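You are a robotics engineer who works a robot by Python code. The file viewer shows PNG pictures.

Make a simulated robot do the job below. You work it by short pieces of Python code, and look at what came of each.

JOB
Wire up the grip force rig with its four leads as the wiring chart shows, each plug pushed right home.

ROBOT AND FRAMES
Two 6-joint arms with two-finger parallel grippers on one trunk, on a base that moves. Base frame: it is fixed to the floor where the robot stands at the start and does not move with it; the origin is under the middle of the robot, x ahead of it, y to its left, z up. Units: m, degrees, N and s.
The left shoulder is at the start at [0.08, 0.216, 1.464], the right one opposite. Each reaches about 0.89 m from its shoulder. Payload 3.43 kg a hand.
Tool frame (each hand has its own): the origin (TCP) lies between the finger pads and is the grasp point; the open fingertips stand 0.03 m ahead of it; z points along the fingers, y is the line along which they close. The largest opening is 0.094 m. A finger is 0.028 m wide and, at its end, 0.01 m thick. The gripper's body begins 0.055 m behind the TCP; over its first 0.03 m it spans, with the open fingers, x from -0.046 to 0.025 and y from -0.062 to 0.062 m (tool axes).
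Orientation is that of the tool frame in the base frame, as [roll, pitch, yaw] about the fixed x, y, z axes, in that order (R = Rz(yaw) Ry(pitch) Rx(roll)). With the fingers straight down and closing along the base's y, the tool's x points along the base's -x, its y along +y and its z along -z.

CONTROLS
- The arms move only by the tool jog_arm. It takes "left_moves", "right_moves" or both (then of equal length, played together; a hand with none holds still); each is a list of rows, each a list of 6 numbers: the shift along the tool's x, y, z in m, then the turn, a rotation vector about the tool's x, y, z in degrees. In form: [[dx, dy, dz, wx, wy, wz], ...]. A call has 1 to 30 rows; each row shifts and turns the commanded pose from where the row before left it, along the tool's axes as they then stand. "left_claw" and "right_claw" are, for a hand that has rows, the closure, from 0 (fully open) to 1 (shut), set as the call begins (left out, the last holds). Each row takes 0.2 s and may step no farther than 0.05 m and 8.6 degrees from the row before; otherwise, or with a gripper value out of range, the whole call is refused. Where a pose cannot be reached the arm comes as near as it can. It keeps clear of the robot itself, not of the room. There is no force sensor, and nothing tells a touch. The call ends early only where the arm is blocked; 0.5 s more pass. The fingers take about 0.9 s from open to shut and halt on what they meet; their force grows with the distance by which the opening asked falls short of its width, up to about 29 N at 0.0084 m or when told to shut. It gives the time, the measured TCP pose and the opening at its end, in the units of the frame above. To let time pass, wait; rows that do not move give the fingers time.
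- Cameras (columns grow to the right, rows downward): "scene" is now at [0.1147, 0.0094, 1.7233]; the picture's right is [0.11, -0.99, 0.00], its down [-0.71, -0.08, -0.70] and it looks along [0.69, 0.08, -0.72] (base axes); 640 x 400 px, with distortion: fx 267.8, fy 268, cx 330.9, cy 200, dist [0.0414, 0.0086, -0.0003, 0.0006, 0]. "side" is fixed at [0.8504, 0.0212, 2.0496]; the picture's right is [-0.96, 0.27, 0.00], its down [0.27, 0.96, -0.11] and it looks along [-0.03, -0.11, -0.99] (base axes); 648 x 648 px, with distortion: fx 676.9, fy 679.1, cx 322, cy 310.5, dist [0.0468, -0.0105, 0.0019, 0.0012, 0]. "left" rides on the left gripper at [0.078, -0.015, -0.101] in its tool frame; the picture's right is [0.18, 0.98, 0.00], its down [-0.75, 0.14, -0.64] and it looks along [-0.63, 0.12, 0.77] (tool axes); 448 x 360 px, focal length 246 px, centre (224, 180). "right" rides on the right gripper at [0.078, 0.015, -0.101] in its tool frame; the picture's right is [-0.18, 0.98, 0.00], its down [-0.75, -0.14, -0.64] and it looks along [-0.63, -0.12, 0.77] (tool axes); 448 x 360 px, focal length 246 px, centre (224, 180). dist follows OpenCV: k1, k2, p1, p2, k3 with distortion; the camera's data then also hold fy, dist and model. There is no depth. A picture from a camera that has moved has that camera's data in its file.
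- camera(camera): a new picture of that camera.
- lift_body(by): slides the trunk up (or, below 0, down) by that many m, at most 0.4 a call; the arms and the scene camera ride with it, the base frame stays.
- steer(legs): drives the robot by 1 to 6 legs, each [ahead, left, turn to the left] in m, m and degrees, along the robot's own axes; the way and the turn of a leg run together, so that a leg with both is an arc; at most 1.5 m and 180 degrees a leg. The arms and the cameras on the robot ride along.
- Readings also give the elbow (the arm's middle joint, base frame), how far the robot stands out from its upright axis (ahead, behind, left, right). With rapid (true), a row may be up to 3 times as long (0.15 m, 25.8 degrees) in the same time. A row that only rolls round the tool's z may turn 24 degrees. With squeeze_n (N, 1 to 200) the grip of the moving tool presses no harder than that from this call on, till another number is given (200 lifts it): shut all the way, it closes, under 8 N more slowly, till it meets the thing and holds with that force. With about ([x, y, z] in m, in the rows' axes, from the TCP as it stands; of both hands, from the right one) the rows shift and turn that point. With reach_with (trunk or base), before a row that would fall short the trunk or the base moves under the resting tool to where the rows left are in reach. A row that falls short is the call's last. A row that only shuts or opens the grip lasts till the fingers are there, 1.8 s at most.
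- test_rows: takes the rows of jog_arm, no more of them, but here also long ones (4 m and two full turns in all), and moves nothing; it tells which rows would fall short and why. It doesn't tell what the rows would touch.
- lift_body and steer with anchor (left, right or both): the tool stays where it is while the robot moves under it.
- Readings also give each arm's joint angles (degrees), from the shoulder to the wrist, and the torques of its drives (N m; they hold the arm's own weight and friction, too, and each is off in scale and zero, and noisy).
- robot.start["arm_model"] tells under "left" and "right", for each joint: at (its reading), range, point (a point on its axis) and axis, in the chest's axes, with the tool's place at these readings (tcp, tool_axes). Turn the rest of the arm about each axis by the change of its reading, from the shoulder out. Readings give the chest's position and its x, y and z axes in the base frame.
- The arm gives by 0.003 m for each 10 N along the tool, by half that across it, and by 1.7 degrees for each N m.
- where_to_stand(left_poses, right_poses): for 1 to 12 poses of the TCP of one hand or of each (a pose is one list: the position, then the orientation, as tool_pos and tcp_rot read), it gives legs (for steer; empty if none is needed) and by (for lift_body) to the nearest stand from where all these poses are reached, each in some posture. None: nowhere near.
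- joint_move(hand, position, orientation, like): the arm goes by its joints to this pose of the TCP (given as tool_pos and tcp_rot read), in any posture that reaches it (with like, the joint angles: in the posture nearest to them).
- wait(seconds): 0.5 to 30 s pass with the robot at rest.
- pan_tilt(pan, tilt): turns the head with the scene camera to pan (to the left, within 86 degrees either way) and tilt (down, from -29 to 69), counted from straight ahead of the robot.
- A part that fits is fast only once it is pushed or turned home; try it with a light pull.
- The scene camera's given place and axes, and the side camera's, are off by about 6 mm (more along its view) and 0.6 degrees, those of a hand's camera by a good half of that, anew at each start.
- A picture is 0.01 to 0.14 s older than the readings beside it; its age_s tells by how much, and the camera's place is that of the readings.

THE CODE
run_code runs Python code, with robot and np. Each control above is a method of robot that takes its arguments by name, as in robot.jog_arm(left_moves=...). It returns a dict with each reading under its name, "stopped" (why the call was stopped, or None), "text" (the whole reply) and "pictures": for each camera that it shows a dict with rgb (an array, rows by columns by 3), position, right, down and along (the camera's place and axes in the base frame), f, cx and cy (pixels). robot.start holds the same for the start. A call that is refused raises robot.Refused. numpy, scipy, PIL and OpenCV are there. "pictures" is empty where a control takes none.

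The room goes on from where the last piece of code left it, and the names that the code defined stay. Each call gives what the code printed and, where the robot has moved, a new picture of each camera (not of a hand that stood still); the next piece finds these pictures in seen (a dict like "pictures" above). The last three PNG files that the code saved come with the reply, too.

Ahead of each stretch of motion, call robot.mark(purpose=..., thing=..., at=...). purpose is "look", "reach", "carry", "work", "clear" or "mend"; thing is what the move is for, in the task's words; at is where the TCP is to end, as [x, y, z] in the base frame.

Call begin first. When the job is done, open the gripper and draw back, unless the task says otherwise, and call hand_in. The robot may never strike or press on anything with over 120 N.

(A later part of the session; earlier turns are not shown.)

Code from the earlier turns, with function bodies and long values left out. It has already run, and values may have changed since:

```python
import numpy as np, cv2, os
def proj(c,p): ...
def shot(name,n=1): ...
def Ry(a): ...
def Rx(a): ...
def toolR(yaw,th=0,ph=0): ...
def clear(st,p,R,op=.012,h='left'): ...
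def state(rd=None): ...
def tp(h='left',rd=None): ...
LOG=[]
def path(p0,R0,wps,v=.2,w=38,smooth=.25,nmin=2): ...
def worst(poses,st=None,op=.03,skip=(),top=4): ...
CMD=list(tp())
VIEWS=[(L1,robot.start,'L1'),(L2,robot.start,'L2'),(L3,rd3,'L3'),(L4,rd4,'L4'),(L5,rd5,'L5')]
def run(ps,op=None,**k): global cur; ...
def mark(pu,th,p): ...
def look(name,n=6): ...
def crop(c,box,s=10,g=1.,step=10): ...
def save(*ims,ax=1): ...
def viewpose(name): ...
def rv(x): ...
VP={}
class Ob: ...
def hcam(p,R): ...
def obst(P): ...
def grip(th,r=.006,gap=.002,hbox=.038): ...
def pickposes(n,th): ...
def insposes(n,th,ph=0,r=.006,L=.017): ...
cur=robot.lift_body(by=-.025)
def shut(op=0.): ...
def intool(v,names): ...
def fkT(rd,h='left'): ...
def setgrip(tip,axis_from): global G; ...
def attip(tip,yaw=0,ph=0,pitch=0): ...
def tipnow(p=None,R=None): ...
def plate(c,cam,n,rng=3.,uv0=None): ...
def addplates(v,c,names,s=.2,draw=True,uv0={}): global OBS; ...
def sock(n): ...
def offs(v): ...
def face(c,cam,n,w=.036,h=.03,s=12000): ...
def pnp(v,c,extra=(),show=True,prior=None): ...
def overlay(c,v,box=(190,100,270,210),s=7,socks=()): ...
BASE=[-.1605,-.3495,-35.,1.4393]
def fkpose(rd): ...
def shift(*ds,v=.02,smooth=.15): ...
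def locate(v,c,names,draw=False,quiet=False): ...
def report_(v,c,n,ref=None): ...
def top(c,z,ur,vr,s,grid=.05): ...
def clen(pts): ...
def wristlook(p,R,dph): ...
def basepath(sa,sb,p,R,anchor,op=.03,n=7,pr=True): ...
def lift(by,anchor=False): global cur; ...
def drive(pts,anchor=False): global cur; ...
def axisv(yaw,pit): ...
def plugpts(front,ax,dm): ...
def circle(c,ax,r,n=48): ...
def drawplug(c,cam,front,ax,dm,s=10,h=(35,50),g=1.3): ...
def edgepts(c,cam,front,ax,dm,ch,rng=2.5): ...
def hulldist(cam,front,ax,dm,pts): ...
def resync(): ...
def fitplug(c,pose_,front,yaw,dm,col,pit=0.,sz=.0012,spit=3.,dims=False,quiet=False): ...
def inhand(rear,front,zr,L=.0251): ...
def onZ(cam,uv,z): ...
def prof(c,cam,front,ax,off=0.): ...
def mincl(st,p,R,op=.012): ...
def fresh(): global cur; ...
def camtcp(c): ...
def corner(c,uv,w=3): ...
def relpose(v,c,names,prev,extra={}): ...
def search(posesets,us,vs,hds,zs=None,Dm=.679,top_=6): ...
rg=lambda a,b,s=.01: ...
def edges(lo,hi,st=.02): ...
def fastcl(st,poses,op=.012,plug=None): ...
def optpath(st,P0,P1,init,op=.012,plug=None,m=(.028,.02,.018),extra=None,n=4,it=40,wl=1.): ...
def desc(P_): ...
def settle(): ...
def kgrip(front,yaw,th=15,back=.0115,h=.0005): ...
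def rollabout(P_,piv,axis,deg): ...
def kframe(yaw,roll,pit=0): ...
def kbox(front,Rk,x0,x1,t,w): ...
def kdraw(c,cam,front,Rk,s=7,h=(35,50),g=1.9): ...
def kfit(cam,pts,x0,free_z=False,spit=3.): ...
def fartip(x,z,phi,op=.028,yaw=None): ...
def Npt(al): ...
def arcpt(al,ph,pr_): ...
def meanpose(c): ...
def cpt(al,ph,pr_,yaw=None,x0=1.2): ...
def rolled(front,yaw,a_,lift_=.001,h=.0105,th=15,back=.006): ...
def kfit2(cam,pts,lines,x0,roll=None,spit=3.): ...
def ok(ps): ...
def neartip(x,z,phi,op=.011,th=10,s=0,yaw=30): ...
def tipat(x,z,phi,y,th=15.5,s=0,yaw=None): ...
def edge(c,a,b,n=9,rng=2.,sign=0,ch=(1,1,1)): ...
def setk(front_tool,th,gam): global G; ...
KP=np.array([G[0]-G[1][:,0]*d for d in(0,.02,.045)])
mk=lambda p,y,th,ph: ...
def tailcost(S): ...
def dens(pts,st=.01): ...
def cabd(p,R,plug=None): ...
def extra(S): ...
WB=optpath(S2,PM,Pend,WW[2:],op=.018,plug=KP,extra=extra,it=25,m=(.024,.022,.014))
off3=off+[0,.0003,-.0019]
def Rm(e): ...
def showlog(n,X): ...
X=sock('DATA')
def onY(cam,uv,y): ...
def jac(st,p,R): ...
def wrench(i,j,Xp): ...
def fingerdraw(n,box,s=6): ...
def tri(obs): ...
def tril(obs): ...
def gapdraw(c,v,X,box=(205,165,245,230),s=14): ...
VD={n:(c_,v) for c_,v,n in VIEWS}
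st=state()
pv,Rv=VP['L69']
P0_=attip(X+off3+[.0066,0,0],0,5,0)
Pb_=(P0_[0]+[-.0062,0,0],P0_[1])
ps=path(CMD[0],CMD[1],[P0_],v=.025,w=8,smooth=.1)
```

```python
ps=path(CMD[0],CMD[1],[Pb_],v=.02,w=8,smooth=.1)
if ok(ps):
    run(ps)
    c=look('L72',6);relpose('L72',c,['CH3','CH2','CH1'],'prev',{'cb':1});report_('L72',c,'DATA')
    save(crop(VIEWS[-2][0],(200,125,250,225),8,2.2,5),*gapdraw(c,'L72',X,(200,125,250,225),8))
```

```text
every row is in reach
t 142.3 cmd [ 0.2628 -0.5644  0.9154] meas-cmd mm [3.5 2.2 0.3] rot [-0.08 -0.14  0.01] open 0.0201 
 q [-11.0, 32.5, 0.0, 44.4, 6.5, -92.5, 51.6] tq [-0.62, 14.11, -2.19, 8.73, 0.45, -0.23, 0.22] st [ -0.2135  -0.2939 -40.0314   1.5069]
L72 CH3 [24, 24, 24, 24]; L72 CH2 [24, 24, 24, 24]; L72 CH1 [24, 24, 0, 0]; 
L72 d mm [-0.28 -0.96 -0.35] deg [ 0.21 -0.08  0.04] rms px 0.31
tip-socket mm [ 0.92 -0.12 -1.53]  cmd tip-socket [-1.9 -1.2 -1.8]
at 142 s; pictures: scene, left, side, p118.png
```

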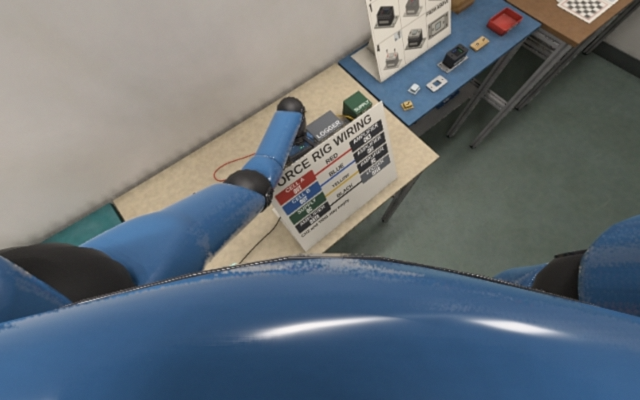

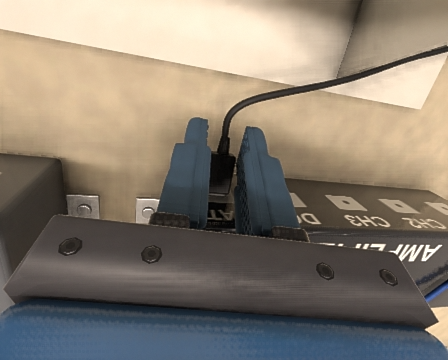

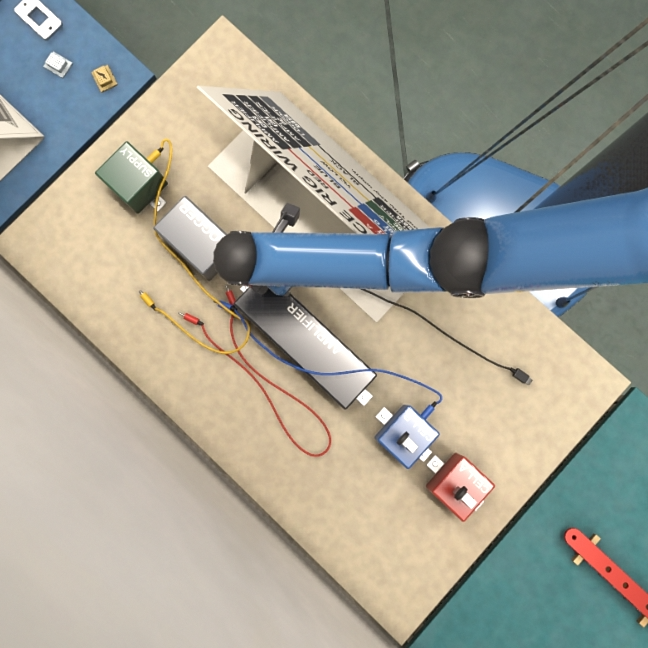

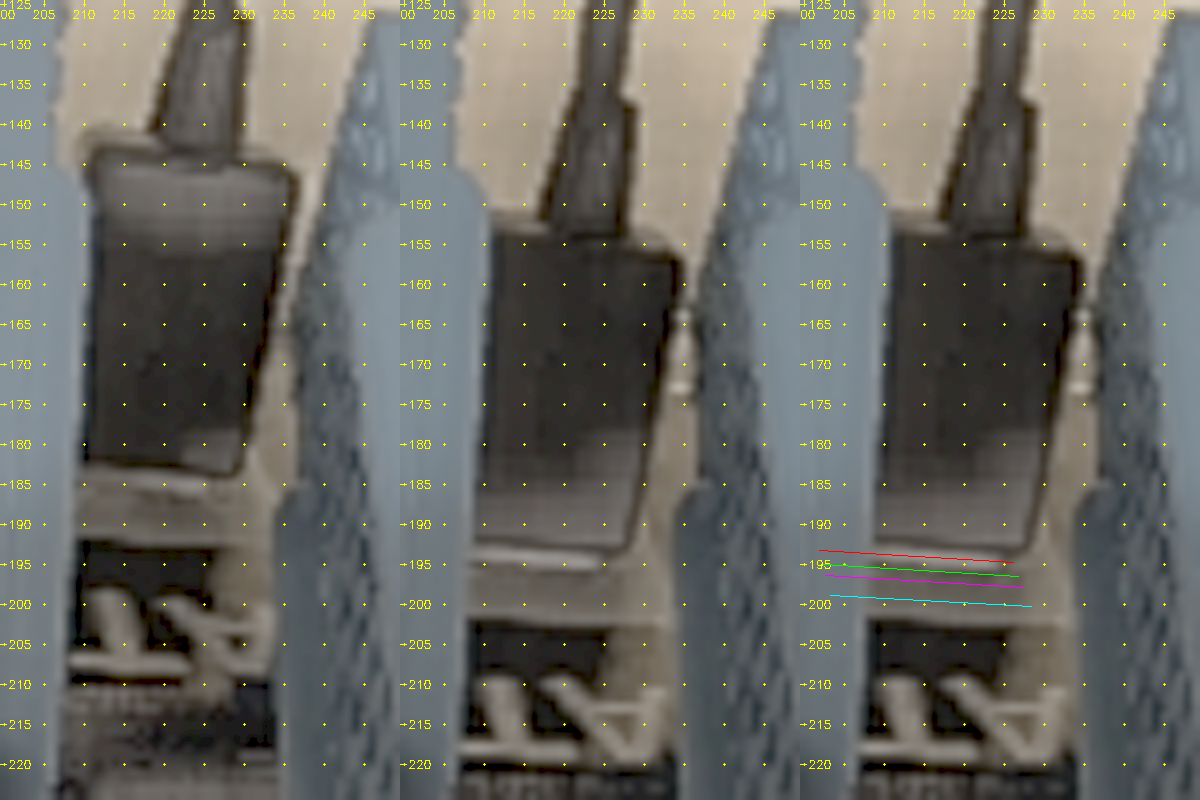

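```python
Pp_=(Pb_[0]+[.0098,0,0],Ry(-.8)@Pb_[1])
mark('work','black plug into AMP DATA',Pp_[0])
shut()
c=look('L73',4)
ps=path(CMD[0],CMD[1],[Pp_],v=.014,w=6,smooth=.15)
if ok(ps):
    run(ps)
    c=look('L74',8);relpose('L74',c,['CH3','CH2','CH1'],'prev',{'cb':1});report_('L74',c,'DATA')
    save(crop(VIEWS[-2][0],(200,125,250,225),8,2.2,5),*gapdraw(c,'L74',X,(200,125,250,225),8))
```

```text
t 143.1 cmd [ 0.2628 -0.5644  0.9154] meas-cmd mm [3.5 2.2 1.8] rot [-0.08 -0.14  0.01] open 0.0163 
 q [-11.0, 32.4, 0.0, 44.8, 6.5, -92.7, 51.6] tq [-0.1, 13.5, -2.63, 9.01, 0.35, -0.2, 0.12] st [ -0.2136  -0.2936 -40.0314   1.5069]
every row is in reach
t 144.4 cmd [ 0.2726 -0.5644  0.9154] meas-cmd mm [-5.6  3.3  0. ] rot [-0.1   1.26  0.11] open 0.0159 
 q [-10.4, 33.7, 0.0, 41.8, 6.9, -91.7, 50.7] tq [7.82, 18.33, -2.91, 12.24, -3.12, 1.71, 0.15] st [ -0.2173  -0.2937 -40.0662   1.5051]
L74 CH3 [24, 24, 24, 24]; L74 CH2 [24, 24, 24, 24]; L74 CH1 [24, 24, 0, 0]; 
L74 d mm [-0.96 -1.02  0.76] deg [ 0.21 -0.01 -0.02] rms px 0.12
tip-socket mm [ 2.13  0.9  -1.77]  cmd tip-socket [ 8.3 -1.2 -1.4]
at 144 s; pictures: scene, left, side, p119.png
```

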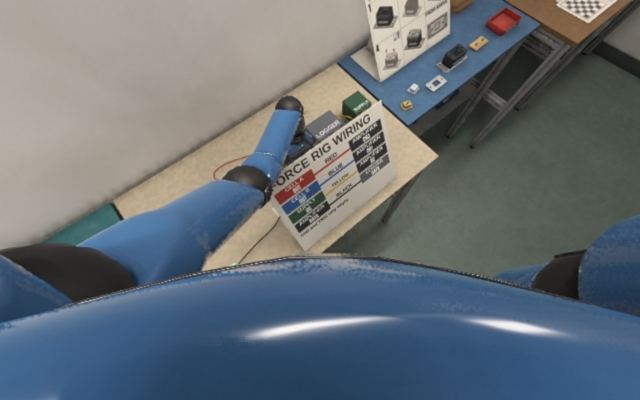

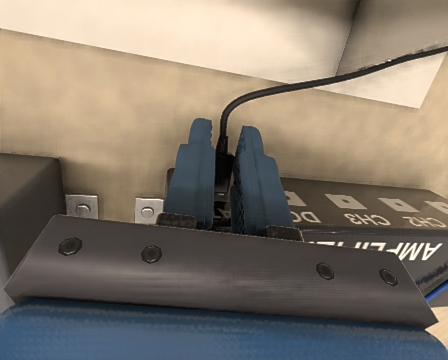

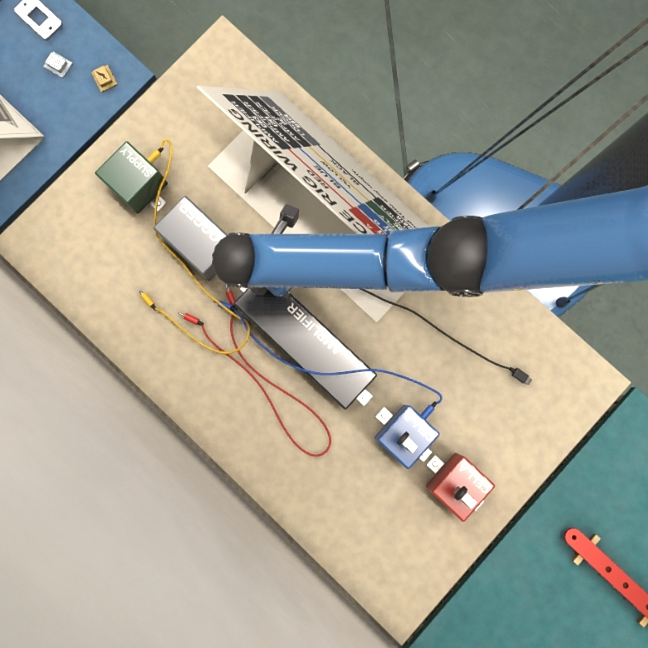

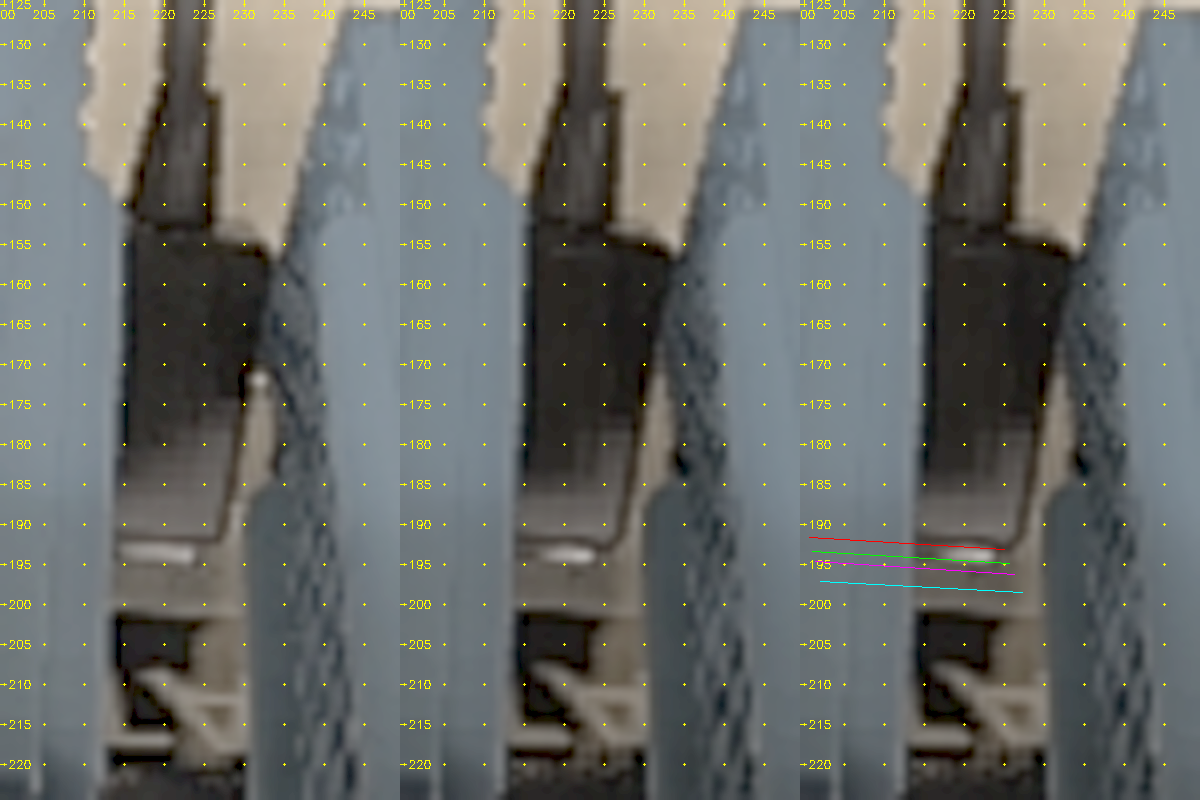

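```python
VD={n:(c_,v) for c_,v,n in VIEWS}
for c_,v,n in VIEWS[:40]:
    p_,R_=meanpose(c_)
    for sn in['B','sup']:
        if np.linalg.norm(p_-sock(sn))<.06: print(n,sn,v['t'],v['left_opening'],((p_-sock(sn))*1000).round(1),v['left_joint torques'],n in VP)
```

```text
Traceback (most recent call last):
  File "code194", line 3, in <module>
    p_,R_=meanpose(c_)
          ~~~~~~~~^^^^
  File "code144", line 2, in meanpose
    m=tp('left',c['rd']);f=fkpose(c['rd']);return (m[0]+f[0])/2,m[1]
                ~^^^^^^
KeyError: 'rd'
at 144 s; pictures: none, as the robot has not moved
```

```python
for c_,v,n in VIEWS[:42]:
    p_,R_=tp('left',v)
    for sn in['B','sup']:
        if np.linalg.norm(p_-sock(sn))<.07: print(n,sn,v['t'],v['left_opening'],((p_-sock(sn))*1000).round(1),v['left_joint torques'],n in VP)
```

```text
L11 B 26.5 0.0107 [-38.1  -5.5  24.6] [-0.73, 1.98, -2.47, 9.19, -0.07, -0.02, 0.18] True
L12 B 27.6 0.0107 [-30.   -5.   25.6] [-0.41, 2.54, -2.49, 9.64, 0.22, 0.33, -0.05] True
L13 B 28.8 0.0107 [-23.  -4.  27.] [0.1, 7.28, -2.41, 12.18, -0.64, 1.92, 0.08] True
L14 B 29.7 0.0107 [-19.4  -4.2  26.6] [-0.48, 9.16, -2.38, 12.43, -0.69, 2.79, 0.16] True
L15 B 30.3 0.0108 [-19.   -4.2  26.6] [-0.69, 11.11, -2.36, 13.46, -0.64, 3.57, 0.18] True
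L16 B 31.3 0.0107 [-19.3  -4.7  25.5] [-0.32, 0.34, -2.53, 9.58, 0.7, -0.68, 0.06] True
L33 sup 72.3 0.0105 [-30.7  -2.2  27.6] [-0.35, 14.86, -2.46, 8.85, 0.54, -0.24, 0.13] True
L34 sup 73.8 0.0105 [-20.   -3.7  26.8] [4.14, 15.94, -2.54, 10.31, -1.61, 0.65, 0.15] True
L35 sup 74.7 0.0105 [-19.5  -3.8  26.7] [9.52, 17.47, -2.34, 12.33, -4.09, 1.46, 0.13] True
L36 sup 75.7 0.0105 [-19.5  -3.8  26.7] [-2.79, 15.44, -2.28, 7.67, 0.96, -0.25, 0.08] True
L37 sup 76.9 0.0294 [-21.8  -3.   26.6] [-0.16, 15.08, -2.51, 8.18, 0.37, -0.24, 0.1] False
at 144 s; pictures: none, as the robot has not moved
```

```python
save(*[crop(VD[n][0],(200,140,245,215),8,1.8,5) for n in['L11','L12','L13','L14','L15']])
save(*[crop(VD[n][0],(200,140,245,215),8,1.8,5) for n in['L33','L34','L35','L36','L37']])
for n in['L11','L12','L13','L14','L15','L16']: print(n,((VP[n][0]-sock('B'))*1000).round(2))
for n in['L33','L34','L35','L36']: print(n,((VP[n][0]-sock('sup'))*1000).round(2))
```

```text
L11 [-36.94  -5.15  24.32]
L12 [-29.77  -3.62  25.36]
L13 [-22.64  -3.52  25.45]
L14 [-18.27  -3.41  25.57]
L15 [-17.67  -3.09  25.45]
L16 [-19.34  -4.43  25.58]
L33 [-30.66  -3.99  27.32]
L34 [-19.87  -3.4   27.01]
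L35 [-19.38  -3.39  26.87]
L36 [-19.36  -3.62  27.12]
at 144 s; pictures: p120.png, p121.png
```

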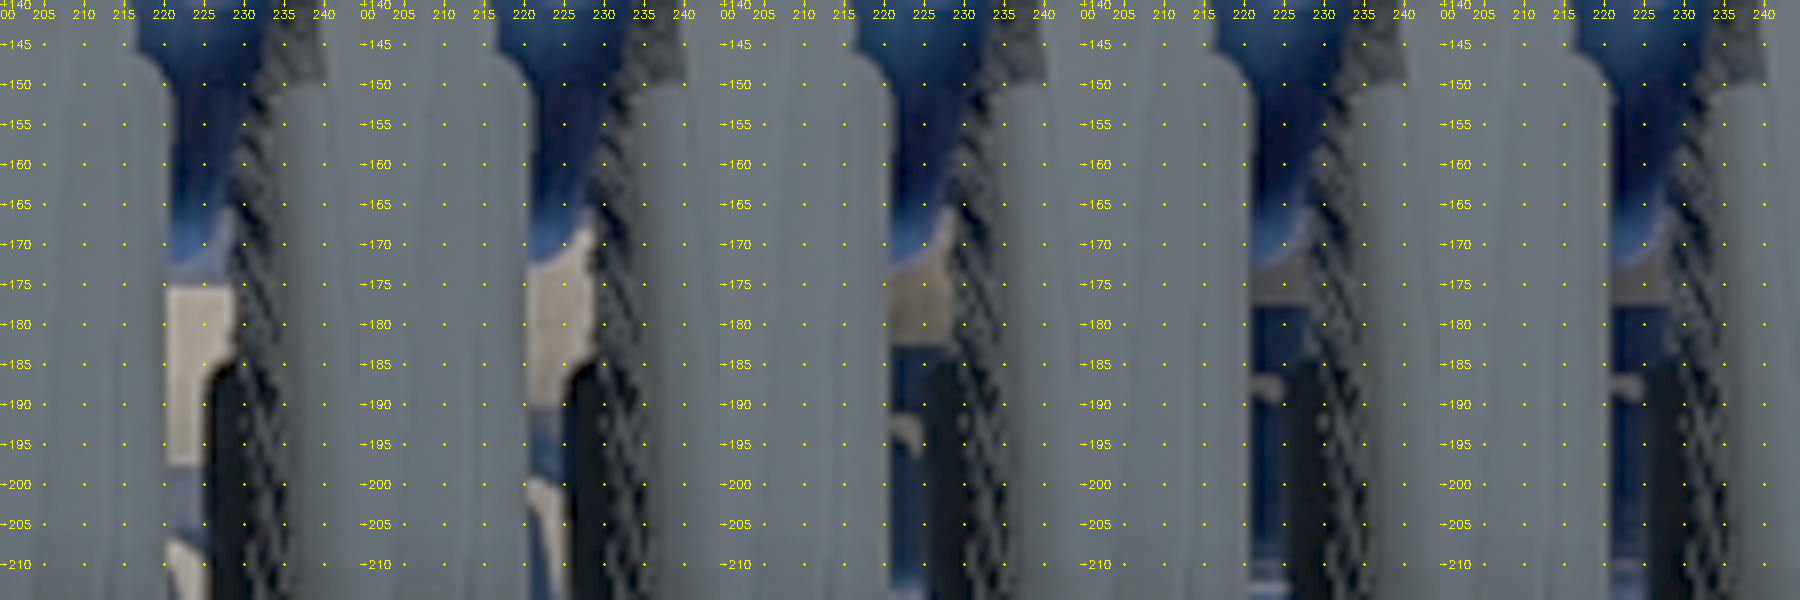

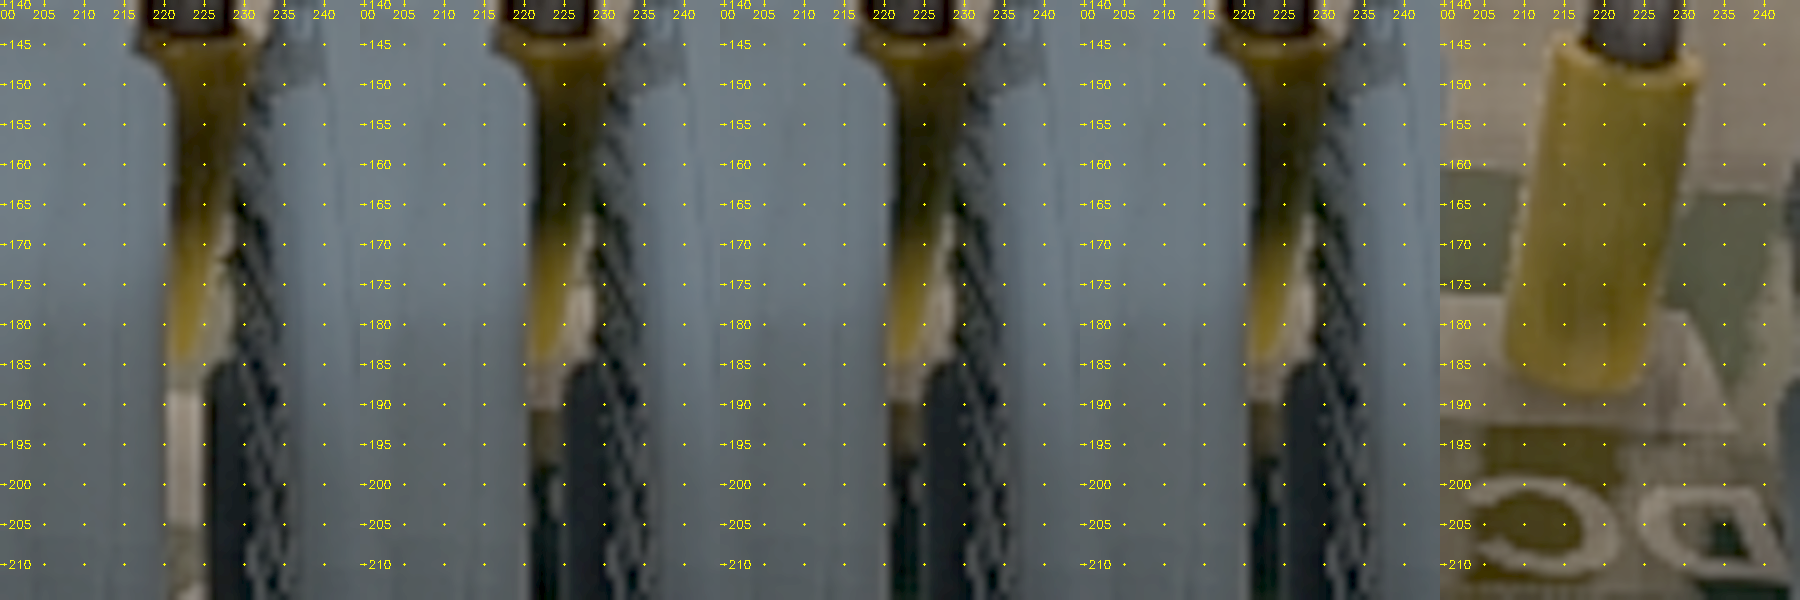

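```python
def about(P_,piv,Rd): return piv+Rd@(P_[0]-piv),Rd@P_[1]
Pr_=about(Pb_,X+[0,-.0012,-.001],Rx(-2.5))
Pp2=(Pr_[0]+[.017,.0005,0],Ry(-1.2)@Pr_[1]);print(desc(Pp2))
pv,Rv=VP['L74'];print('true now',mincl(state(),pv,Rv,.016));Pe=about((pv,Rv),X,Rx(-2.5));print(clear(state(),Pe[0]+[.002,0,0],Pe[1],.016)[1][:3], clear(state(),pv,Rv,.016)[1][:3])
mark('work','black plug into AMP DATA',Pp2[0])
ps=path(CMD[0],CMD[1],[Pp2],v=.012,w=5,smooth=.15)
if ok(ps) and clear(state(),Pe[0],Pe[1],.016)[1][0][0]>.003:
    run(ps)
    c=look('L75',8);relpose('L75',c,['CH3','CH2','CH1'],'prev',{'cb':1});report_('L75',c,'DATA')
    save(crop(VIEWS[-2][0],(200,125,250,225),8,2.2,5),*gapdraw(c,'L75',X,(200,125,250,225),8))
```

```text
([0.28, -0.563, 0.916], 'yaw 0 th 14 ph -6')
true now (0.663, (0.0055, 'finger', 'box'))
[(0.0045, 'finger', 'box'), (0.0083, 'fore', 'chart'), (0.0302, 'finger', 'table')] [(0.0055, 'finger', 'box'), (0.0128, 'fore', 'chart'), (0.0294, 'finger', 'table')]
every row is in reach
t 145.6 cmd [ 0.2798 -0.5627  0.9155] meas-cmd mm [-11.3   2.    0.1] rot [ 0.27  1.99 -0.03] open 0.0159 
 q [-9.4, 32.5, 0.0, 44.1, 8.3, -91.5, 49.4] tq [12.87, 19.98, -2.18, 15.12, -4.98, 2.37, 0.16] st [ -0.2183  -0.2955 -40.0605   1.5069]
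L75 CH3 [24, 24, 24, 24]; L75 CH2 [24, 24, 24, 24]; L75 CH1 [12, 16, 0, 0]; 
L75 d mm [-1.59 -1.51  0.54] deg [ 0.43 -0.08  0.14] rms px 0.21
tip-socket mm [ 3.82  0.27 -1.96]  cmd tip-socket [15.7 -0.7 -1.2]
at 146 s; pictures: scene, side, p122.png
```

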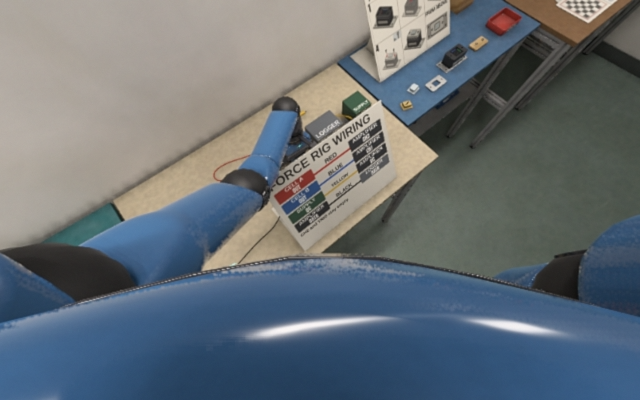

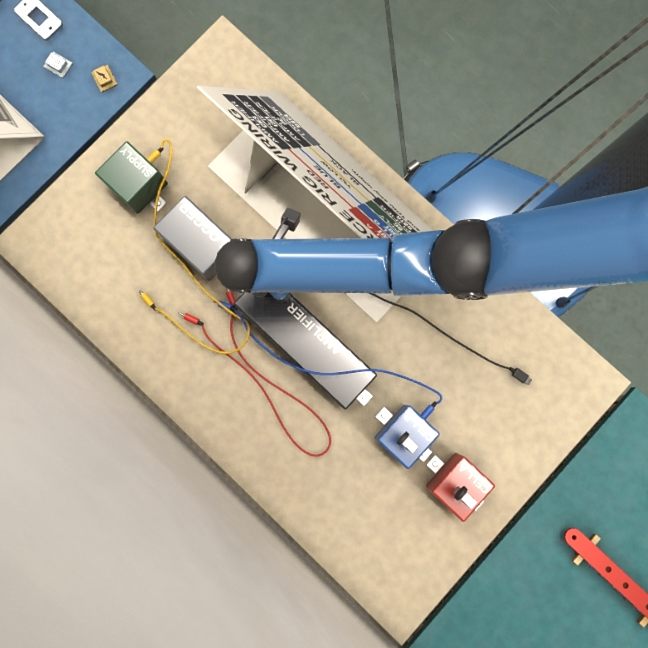

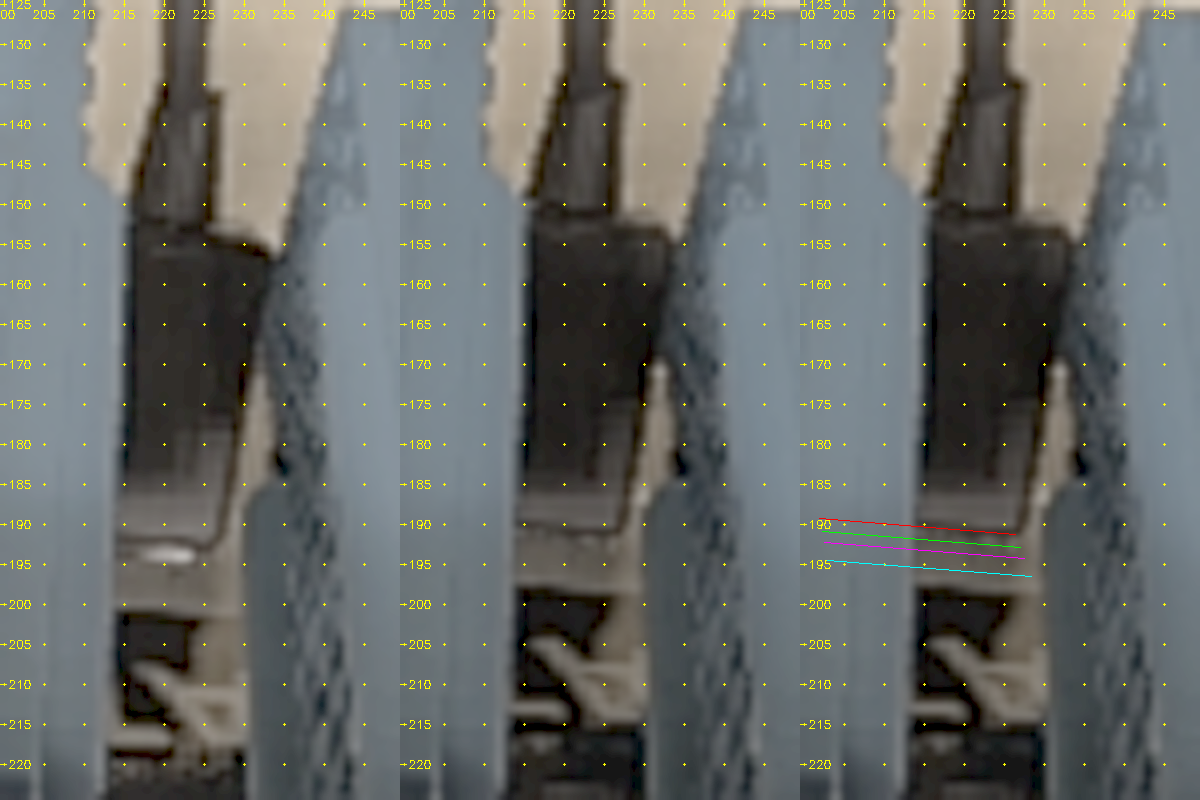

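```python
VD={n:(c_,v) for c_,v,n in VIEWS}
def prof(n,cols,r0,r1): return VD[n][0]['rgb'][r0:r1,cols[0]:cols[1]].astype(float).mean((1,2))
np.set_printoptions(linewidth=200)
for n,r0 in[('L67',179),('L69b',179),('L71',179),('L72',188),('L74',187),('L75',186)]:
    print(n,r0,prof(n,(218,223),r0,r0+18).round(0))
for n,r0 in[('L67',140),('L69b',140),('L71',140),('L72',150),('L74',149),('L75',147)]:
    print(n,r0,prof(n,(230,232),r0,r0+10).round(0))
VP['L71']=(VP['L70'][0]+[.0002,0,.0012],VP['L70'][1])
for n in['L67','L69b','L71','L72','L74','L75']:
    cam=hcam(*VP[n]);o=[]
    for g_ in(0,.002):
        o+=[proj(cam,X+[-g_,.002,.0039]).round(1),proj(cam,X+[-g_-.0248,.006,-.0039]).round(1)]
    print(n,o,proj(cam,X+[0,.002,.0102]).round(1))
```

```text
L67 179 [ 5.  5. 11. 11.  6. 28. 59. 53. 45. 24. 33. 32. 32. 31. 34. 11.  1.  2.]
L69b 179 [ 4.  5.  6.  5.  6. 29. 45. 41. 24. 28. 29. 27. 27. 29. 31.  5.  1.  2.]
L71 179 [ 5.  6.  6.  4.  5. 34. 53. 27. 16. 21. 20. 24. 30. 33.  5.  1.  3.  3.]
L72 188 [35. 40. 41. 43. 44. 26. 72. 76. 29. 30. 33. 35. 39. 46. 47. 10.  2.  5.]
L74 187 [34. 35. 39. 44. 47. 20. 54. 98. 41. 31. 32. 34. 38. 41. 16.  2.  4.  4.]
L75 186 [17. 30. 31. 33. 26. 15. 26. 30. 31. 33. 36. 39. 21.  3.  3.  4.  3.  2.]
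L67 140 [104. 101.  94.  65.  50.  20.  30.  37.  33.  34.]
L69b 140 [100.  99.  92.  65.  34.  15.  26.  40.  33.  33.]
L71 140 [67. 67. 67. 44. 48. 19. 33. 44. 45. 37.]
L72 150 [99. 97. 97. 73. 56. 53. 18.  6.  9.  7.]
L74 149 [86. 90. 90. 81. 60. 36.  7.  2.  4.  4.]
L75 147 [82. 86. 82. 80. 60. 56. 19. 11. 16. 12.]
L67 [array([219. , 189.2]), array([229.9, 147.9]), array([219.5, 186.3]), array([230.6, 144.8])] [220.9 194.2]
L69b [array([219.1, 188.6]), array([230.2, 147.3]), array([219.7, 185.8]), array([230.9, 144.2])] [221.  193.6]
L71 [array([219.1, 186.8]), array([230. , 145.8]), array([219.7, 184. ]), array([230.6, 142.7])] [221.  191.8]
L72 [array([218.2, 197.2]), array([228.9, 156.9]), array([218.8, 194.5]), array([229.5, 153.9])] [220.  202.4]
L74 [array([217. , 195.6]), array([227.7, 155. ]), array([217.6, 192.8]), array([228.3, 151.9])] [218.8 200.6]
L75 [array([218.2, 193.4]), array([229.4, 152.7]), array([218.8, 190.6]), array([230. , 149.6])] [219.8 198.3]
at 146 s; pictures: none, as the robot has not moved
```

```python
def force(i=-1,t0=None,Xp=None):
    rd=LOG[i][2];tq=(np.array(rd['left_joint torques'])-t0)[[0,1,3,4,5,6]]
    ax,pt=jac(state(rd),LOG[i][0],LOG[i][1]);J=np.array([np.cross(a,Xp-q) for a,q in zip(ax,pt)]);sg=np.array([.5,1.2,.9,.25,.2,.3])
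    F=np.linalg.lstsq(J/sg[:,None],tq/sg,rcond=None)[0];print('force N',F.round(1),'res',(tq-J@F).round(2));return F
T0=np.array([-.4,14.1,-2.4,8.8,.4,-.27,.17])
for i in(-2,-1): force(i,T0,X+[-.01,0,0])
Pr_=about(Pb_,X+[0,-.0012,-.001],Rx(-3.5))
Pp3=(Pr_[0]+[.0175,-.004,0],Ry(-1.6)@Pr_[1]);print(desc(Pp3))
pv,Rv=VP['L75'];Pe=about((pv,Rv),X,Ry(-.4)@Rx(-1));print(clear(state(),Pe[0],Pe[1],.016)[1][:2], clear(state(),pv,Rv,.016)[1][:2])
ps=path(CMD[0],CMD[1],[Pp3],v=.008,w=4,smooth=.12)
if ok(ps) and clear(state(),Pe[0],Pe[1],.016)[1][0][0]>.002:
    run(ps);force(-1,T0,X+[-.01,0,0])
    c=look('L76',12);relpose('L76',c,['CH3','CH2','CH1'],'prev',{'cb':1});report_('L76',c,'DATA')
    save(crop(VIEWS[-2][0],(200,125,250,225),8,2.2,5),*gapdraw(c,'L76',X,(200,125,250,225),8))
    VD={n:(c_,v) for c_,v,n in VIEWS};n='L76';print(186,prof(n,(218,223),186,204).round(0),147,prof(n,(230,232),147,157).round(0))
    cam=hcam(*VP[n]);print([(proj(cam,X+[-g_,.002,.0039]).round(1),proj(cam,X+[-g_-.0248,.006,-.0039]).round(1)) for g_ in(0,.002)])
```

```text
force N [18.   3.6 -0.8] res [ 0.3  -0.71  0.7   0.16 -0.   -0.04]
force N [27.2  7.7  1.4] res [ 0.72 -2.17  1.97  0.38  0.   -0.04]
([0.28, -0.567, 0.916], 'yaw 0 th 13 ph -5')
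[(0.0049, 'finger', 'box'), (0.0079, 'fore', 'chart')] [(0.0046, 'finger', 'box'), (0.0114, 'fore', 'chart')]
every row is in reach
t 146.6 cmd [ 0.2803 -0.5667  0.9156] meas-cmd mm [-11.6   6.1  -0.2] rot [0.6  1.77 0.16] open 0.0161 
 q [-9.5, 32.0, 0.0, 44.9, 8.2, -91.1, 49.4] tq [9.88, 22.12, -2.31, 15.57, -4.14, 3.4, 0.18] st [ -0.219   -0.2936 -40.0144   1.5057]
force N [25.9  1.1 -0.8] res [ 0.12 -1.52  1.57  0.07 -0.    0.14]
L76 CH3 [24, 24, 24, 24]; L76 CH2 [24, 24, 24, 24]; L76 CH1 [11, 8, 0, 0]; 
L76 d mm [-1.08 -0.56  1.14] deg [ 0.14  0.13 -0.07] rms px 0.40
tip-socket mm [ 4.57  0.5  -1.84]  cmd tip-socket [16.4 -5.2 -1. ]
186 [17. 30. 31. 34. 16. 33. 31. 30. 31. 34. 37. 42.  8.  1.  3.  3.  3.  2.] 147 [82. 88. 87. 64. 58. 22.  7.  7.  6.  6.]
[(array([217.9, 192.3]), array([229.3, 151.5])), (array([218.4, 189.5]), array([229.9, 148.5]))]
at 147 s; pictures: scene, side, p123.png
```

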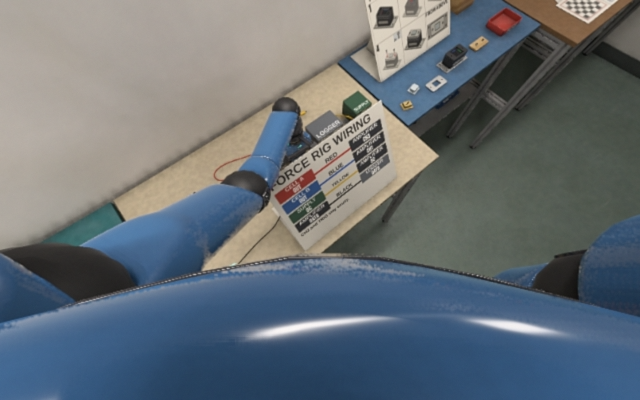

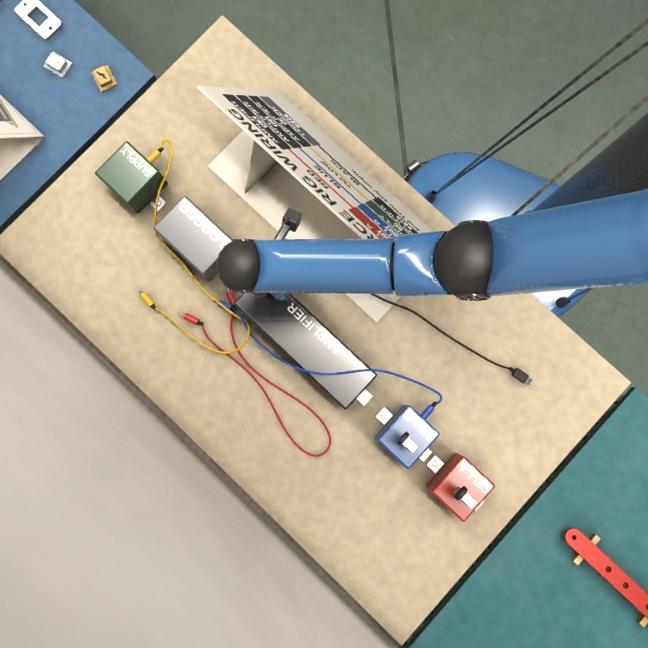

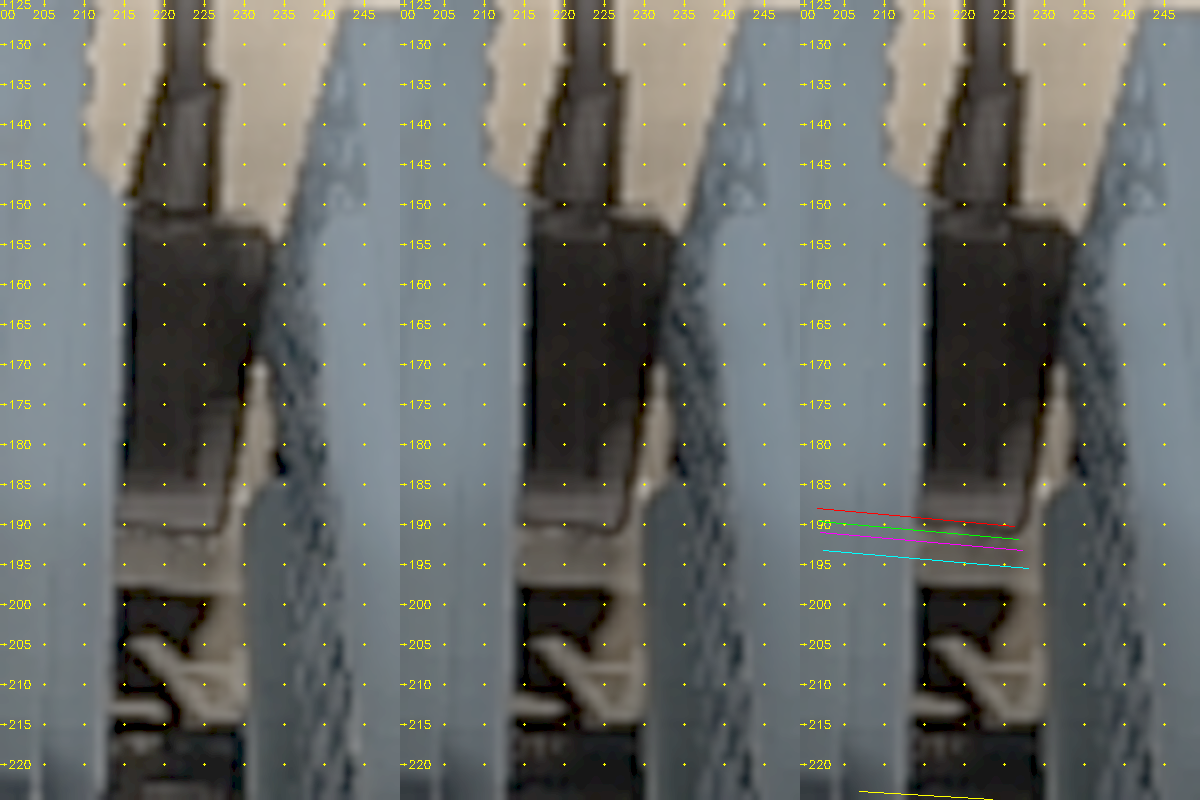

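```python
Pl_=(Pr_[0]+[.0002,.0006,0],Pr_[1])
print(clear((-.2135,-.2939,-40.03,1.5069),*about((VP['L76'][0],VP['L76'][1]),X,Ry(-.5)),.016)[1][:2])
ps=path(CMD[0],CMD[1],[Pl_],v=.03,w=6,smooth=.12)
if ok(ps):
    run(ps);force(-1,T0,X+[-.01,0,0])
    c=look('L77',12);relpose('L77',c,['CH3','CH2','CH1'],'prev',{'cb':1});report_('L77',c,'DATA')
    save(crop(VIEWS[-2][0],(200,125,250,225),8,2.2,5),*gapdraw(c,'L77',X,(200,125,250,225),8))
    VD={n:(c_,v) for c_,v,n in VIEWS};n='L77';print(186,prof(n,(218,223),186,204).round(0),147,prof(n,(230,232),147,157).round(0))
    cam=hcam(*VP[n]);print([(proj(cam,X+[-g_,.002,.0039]).round(1),proj(cam,X+[-g_-.0248,.006,-.0039]).round(1)) for g_ in(0,.002)])
```

```text
[(0.0045, 'finger', 'box'), (0.0064, 'fore', 'chart')]
every row is in reach
t 147.7 cmd [ 0.263  -0.5621  0.9156] meas-cmd mm [5.3 1.9 0.3] rot [-0.25 -0.35  0.08] open 0.0161 
 q [-9.9, 29.4, 0.0, 50.2, 8.3, -92.5, 50.0] tq [-3.18, 9.82, -2.34, 7.64, 1.12, -0.79, 0.2] st [ -0.2109  -0.2956 -40.0022   1.5061]
force N [-5.5 -0.7 -3.8] res [-0.51 -0.63  0.81 -0.27  0.    0.05]
L77 CH3 [24, 24, 24, 24]; L77 CH2 [24, 24, 24, 24]; L77 CH1 [7, 6, 0, 0]; 
L77 d mm [ 0.91 -1.7   0.75] deg [ 0.06  0.23 -0.01] rms px 0.33
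tip-socket mm [ 3.76 -0.43 -0.11]  cmd tip-socket [-1.7 -0.6 -1.8]
186 [20. 27. 29. 29. 15. 31. 32. 31. 34. 36. 38. 42.  9.  2.  4.  4.  4.  3.] 147 [86. 90. 90. 62. 49. 21.  6.  4.  6.  5.]
[(array([218.7, 192.3]), array([230.3, 152.2])), (array([219.2, 189.6]), array([230.9, 149.2]))]
at 148 s; pictures: scene, right, side, p124.png
```

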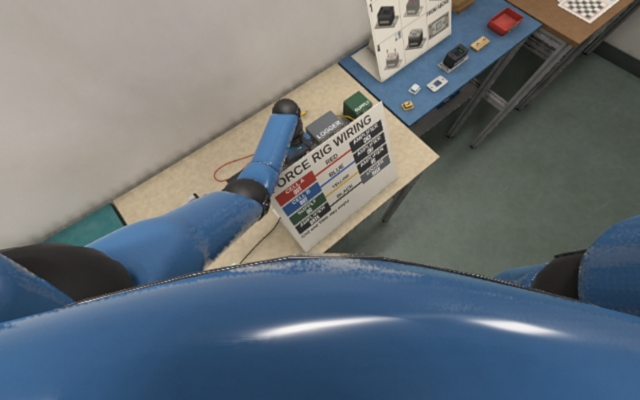

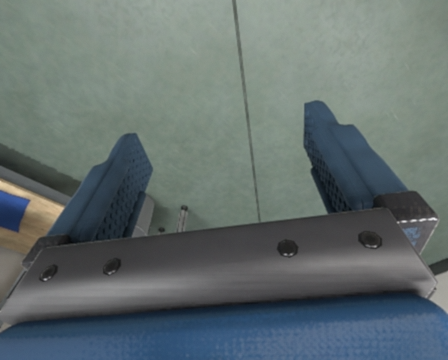

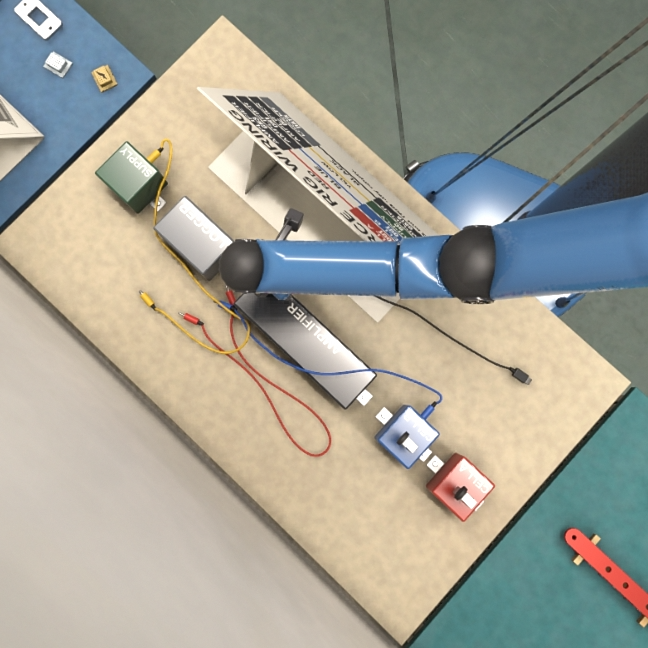

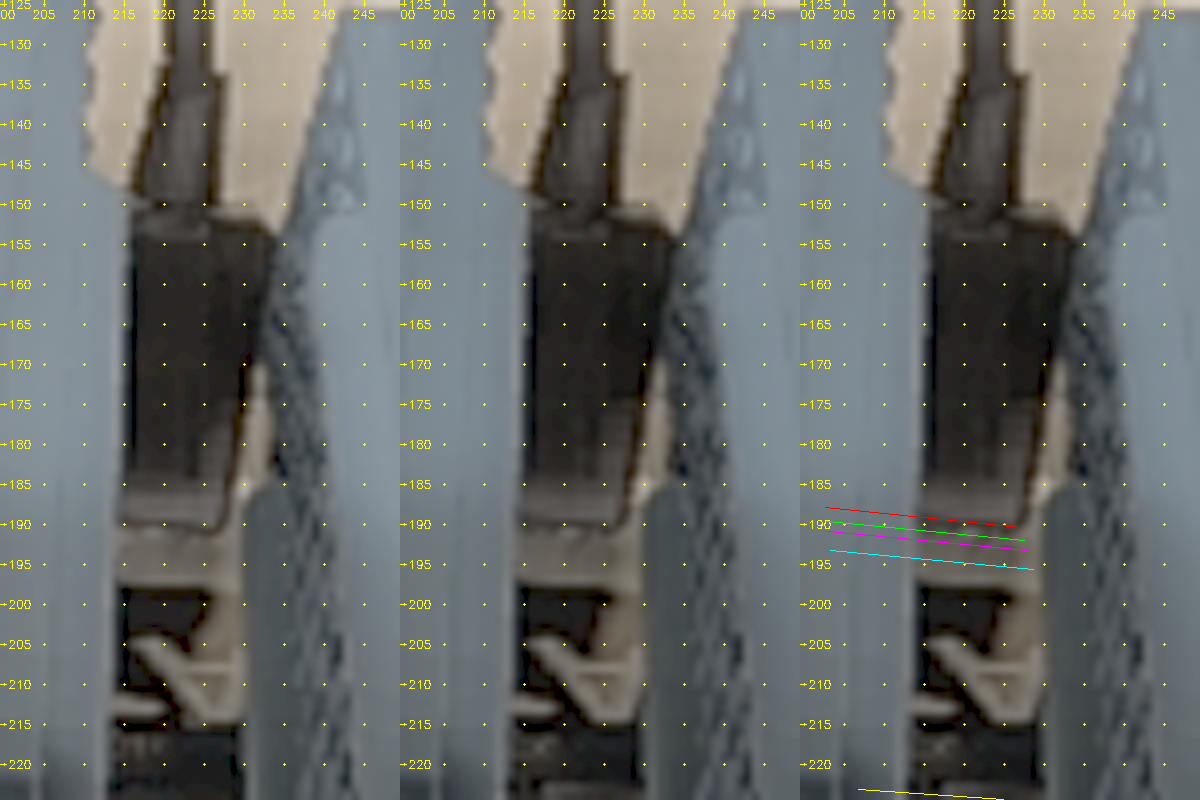

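```python
d=shot('side',8);D18=d
save(crop(d,(495,350,545,400),14,1.4,5),crop(d,(350,270,560,420),5,1.2,20))
print([(round(rd['t']),np.round(state(rd),3).tolist(),desc((p_,R_))) for p_,R_,rd in LOG[-32:-14:3]])
print(WB and [desc(w) for w in WB]);print(KP)
```

```text
[(103, [-0.218, -0.372, -40.287, 1.506], ([0.162, -0.093, 0.901], 'yaw 57 th 15 ph -13')), (107, [-0.218, -0.372, -40.287, 1.506], ([0.164, -0.091, 0.894], 'yaw 66 th 10 ph -0')), (111, [-0.218, -0.372, -40.287, 1.506], ([0.159, -0.103, 0.883], 'yaw 30 th 10 ph -46')), (116, [-0.218, -0.372, -40.287, 1.506], ([0.154, -0.093, 0.896], 'yaw 36 th 15 ph -1')), (119, [-0.218, -0.373, -40.292, 1.506], ([0.149, -0.088, 0.891], 'yaw 42 th 15 ph -3')), (123, [-0.218, -0.372, -40.287, 1.506], ([0.148, -0.084, 0.889], 'yaw 55 th 15 ph 16'))]
[([0.233, -0.381, 0.927], 'yaw 34 th 33 ph -4'), ([0.258, -0.459, 0.937], 'yaw 24 th 40 ph -7'), ([0.26, -0.518, 0.94], 'yaw 9 th 38 ph -11')]
[[-0.0328  0.      0.0195]
 [-0.0135  0.      0.0246]
 [ 0.0107  0.      0.0311]]
at 148 s; pictures: p125.png
```

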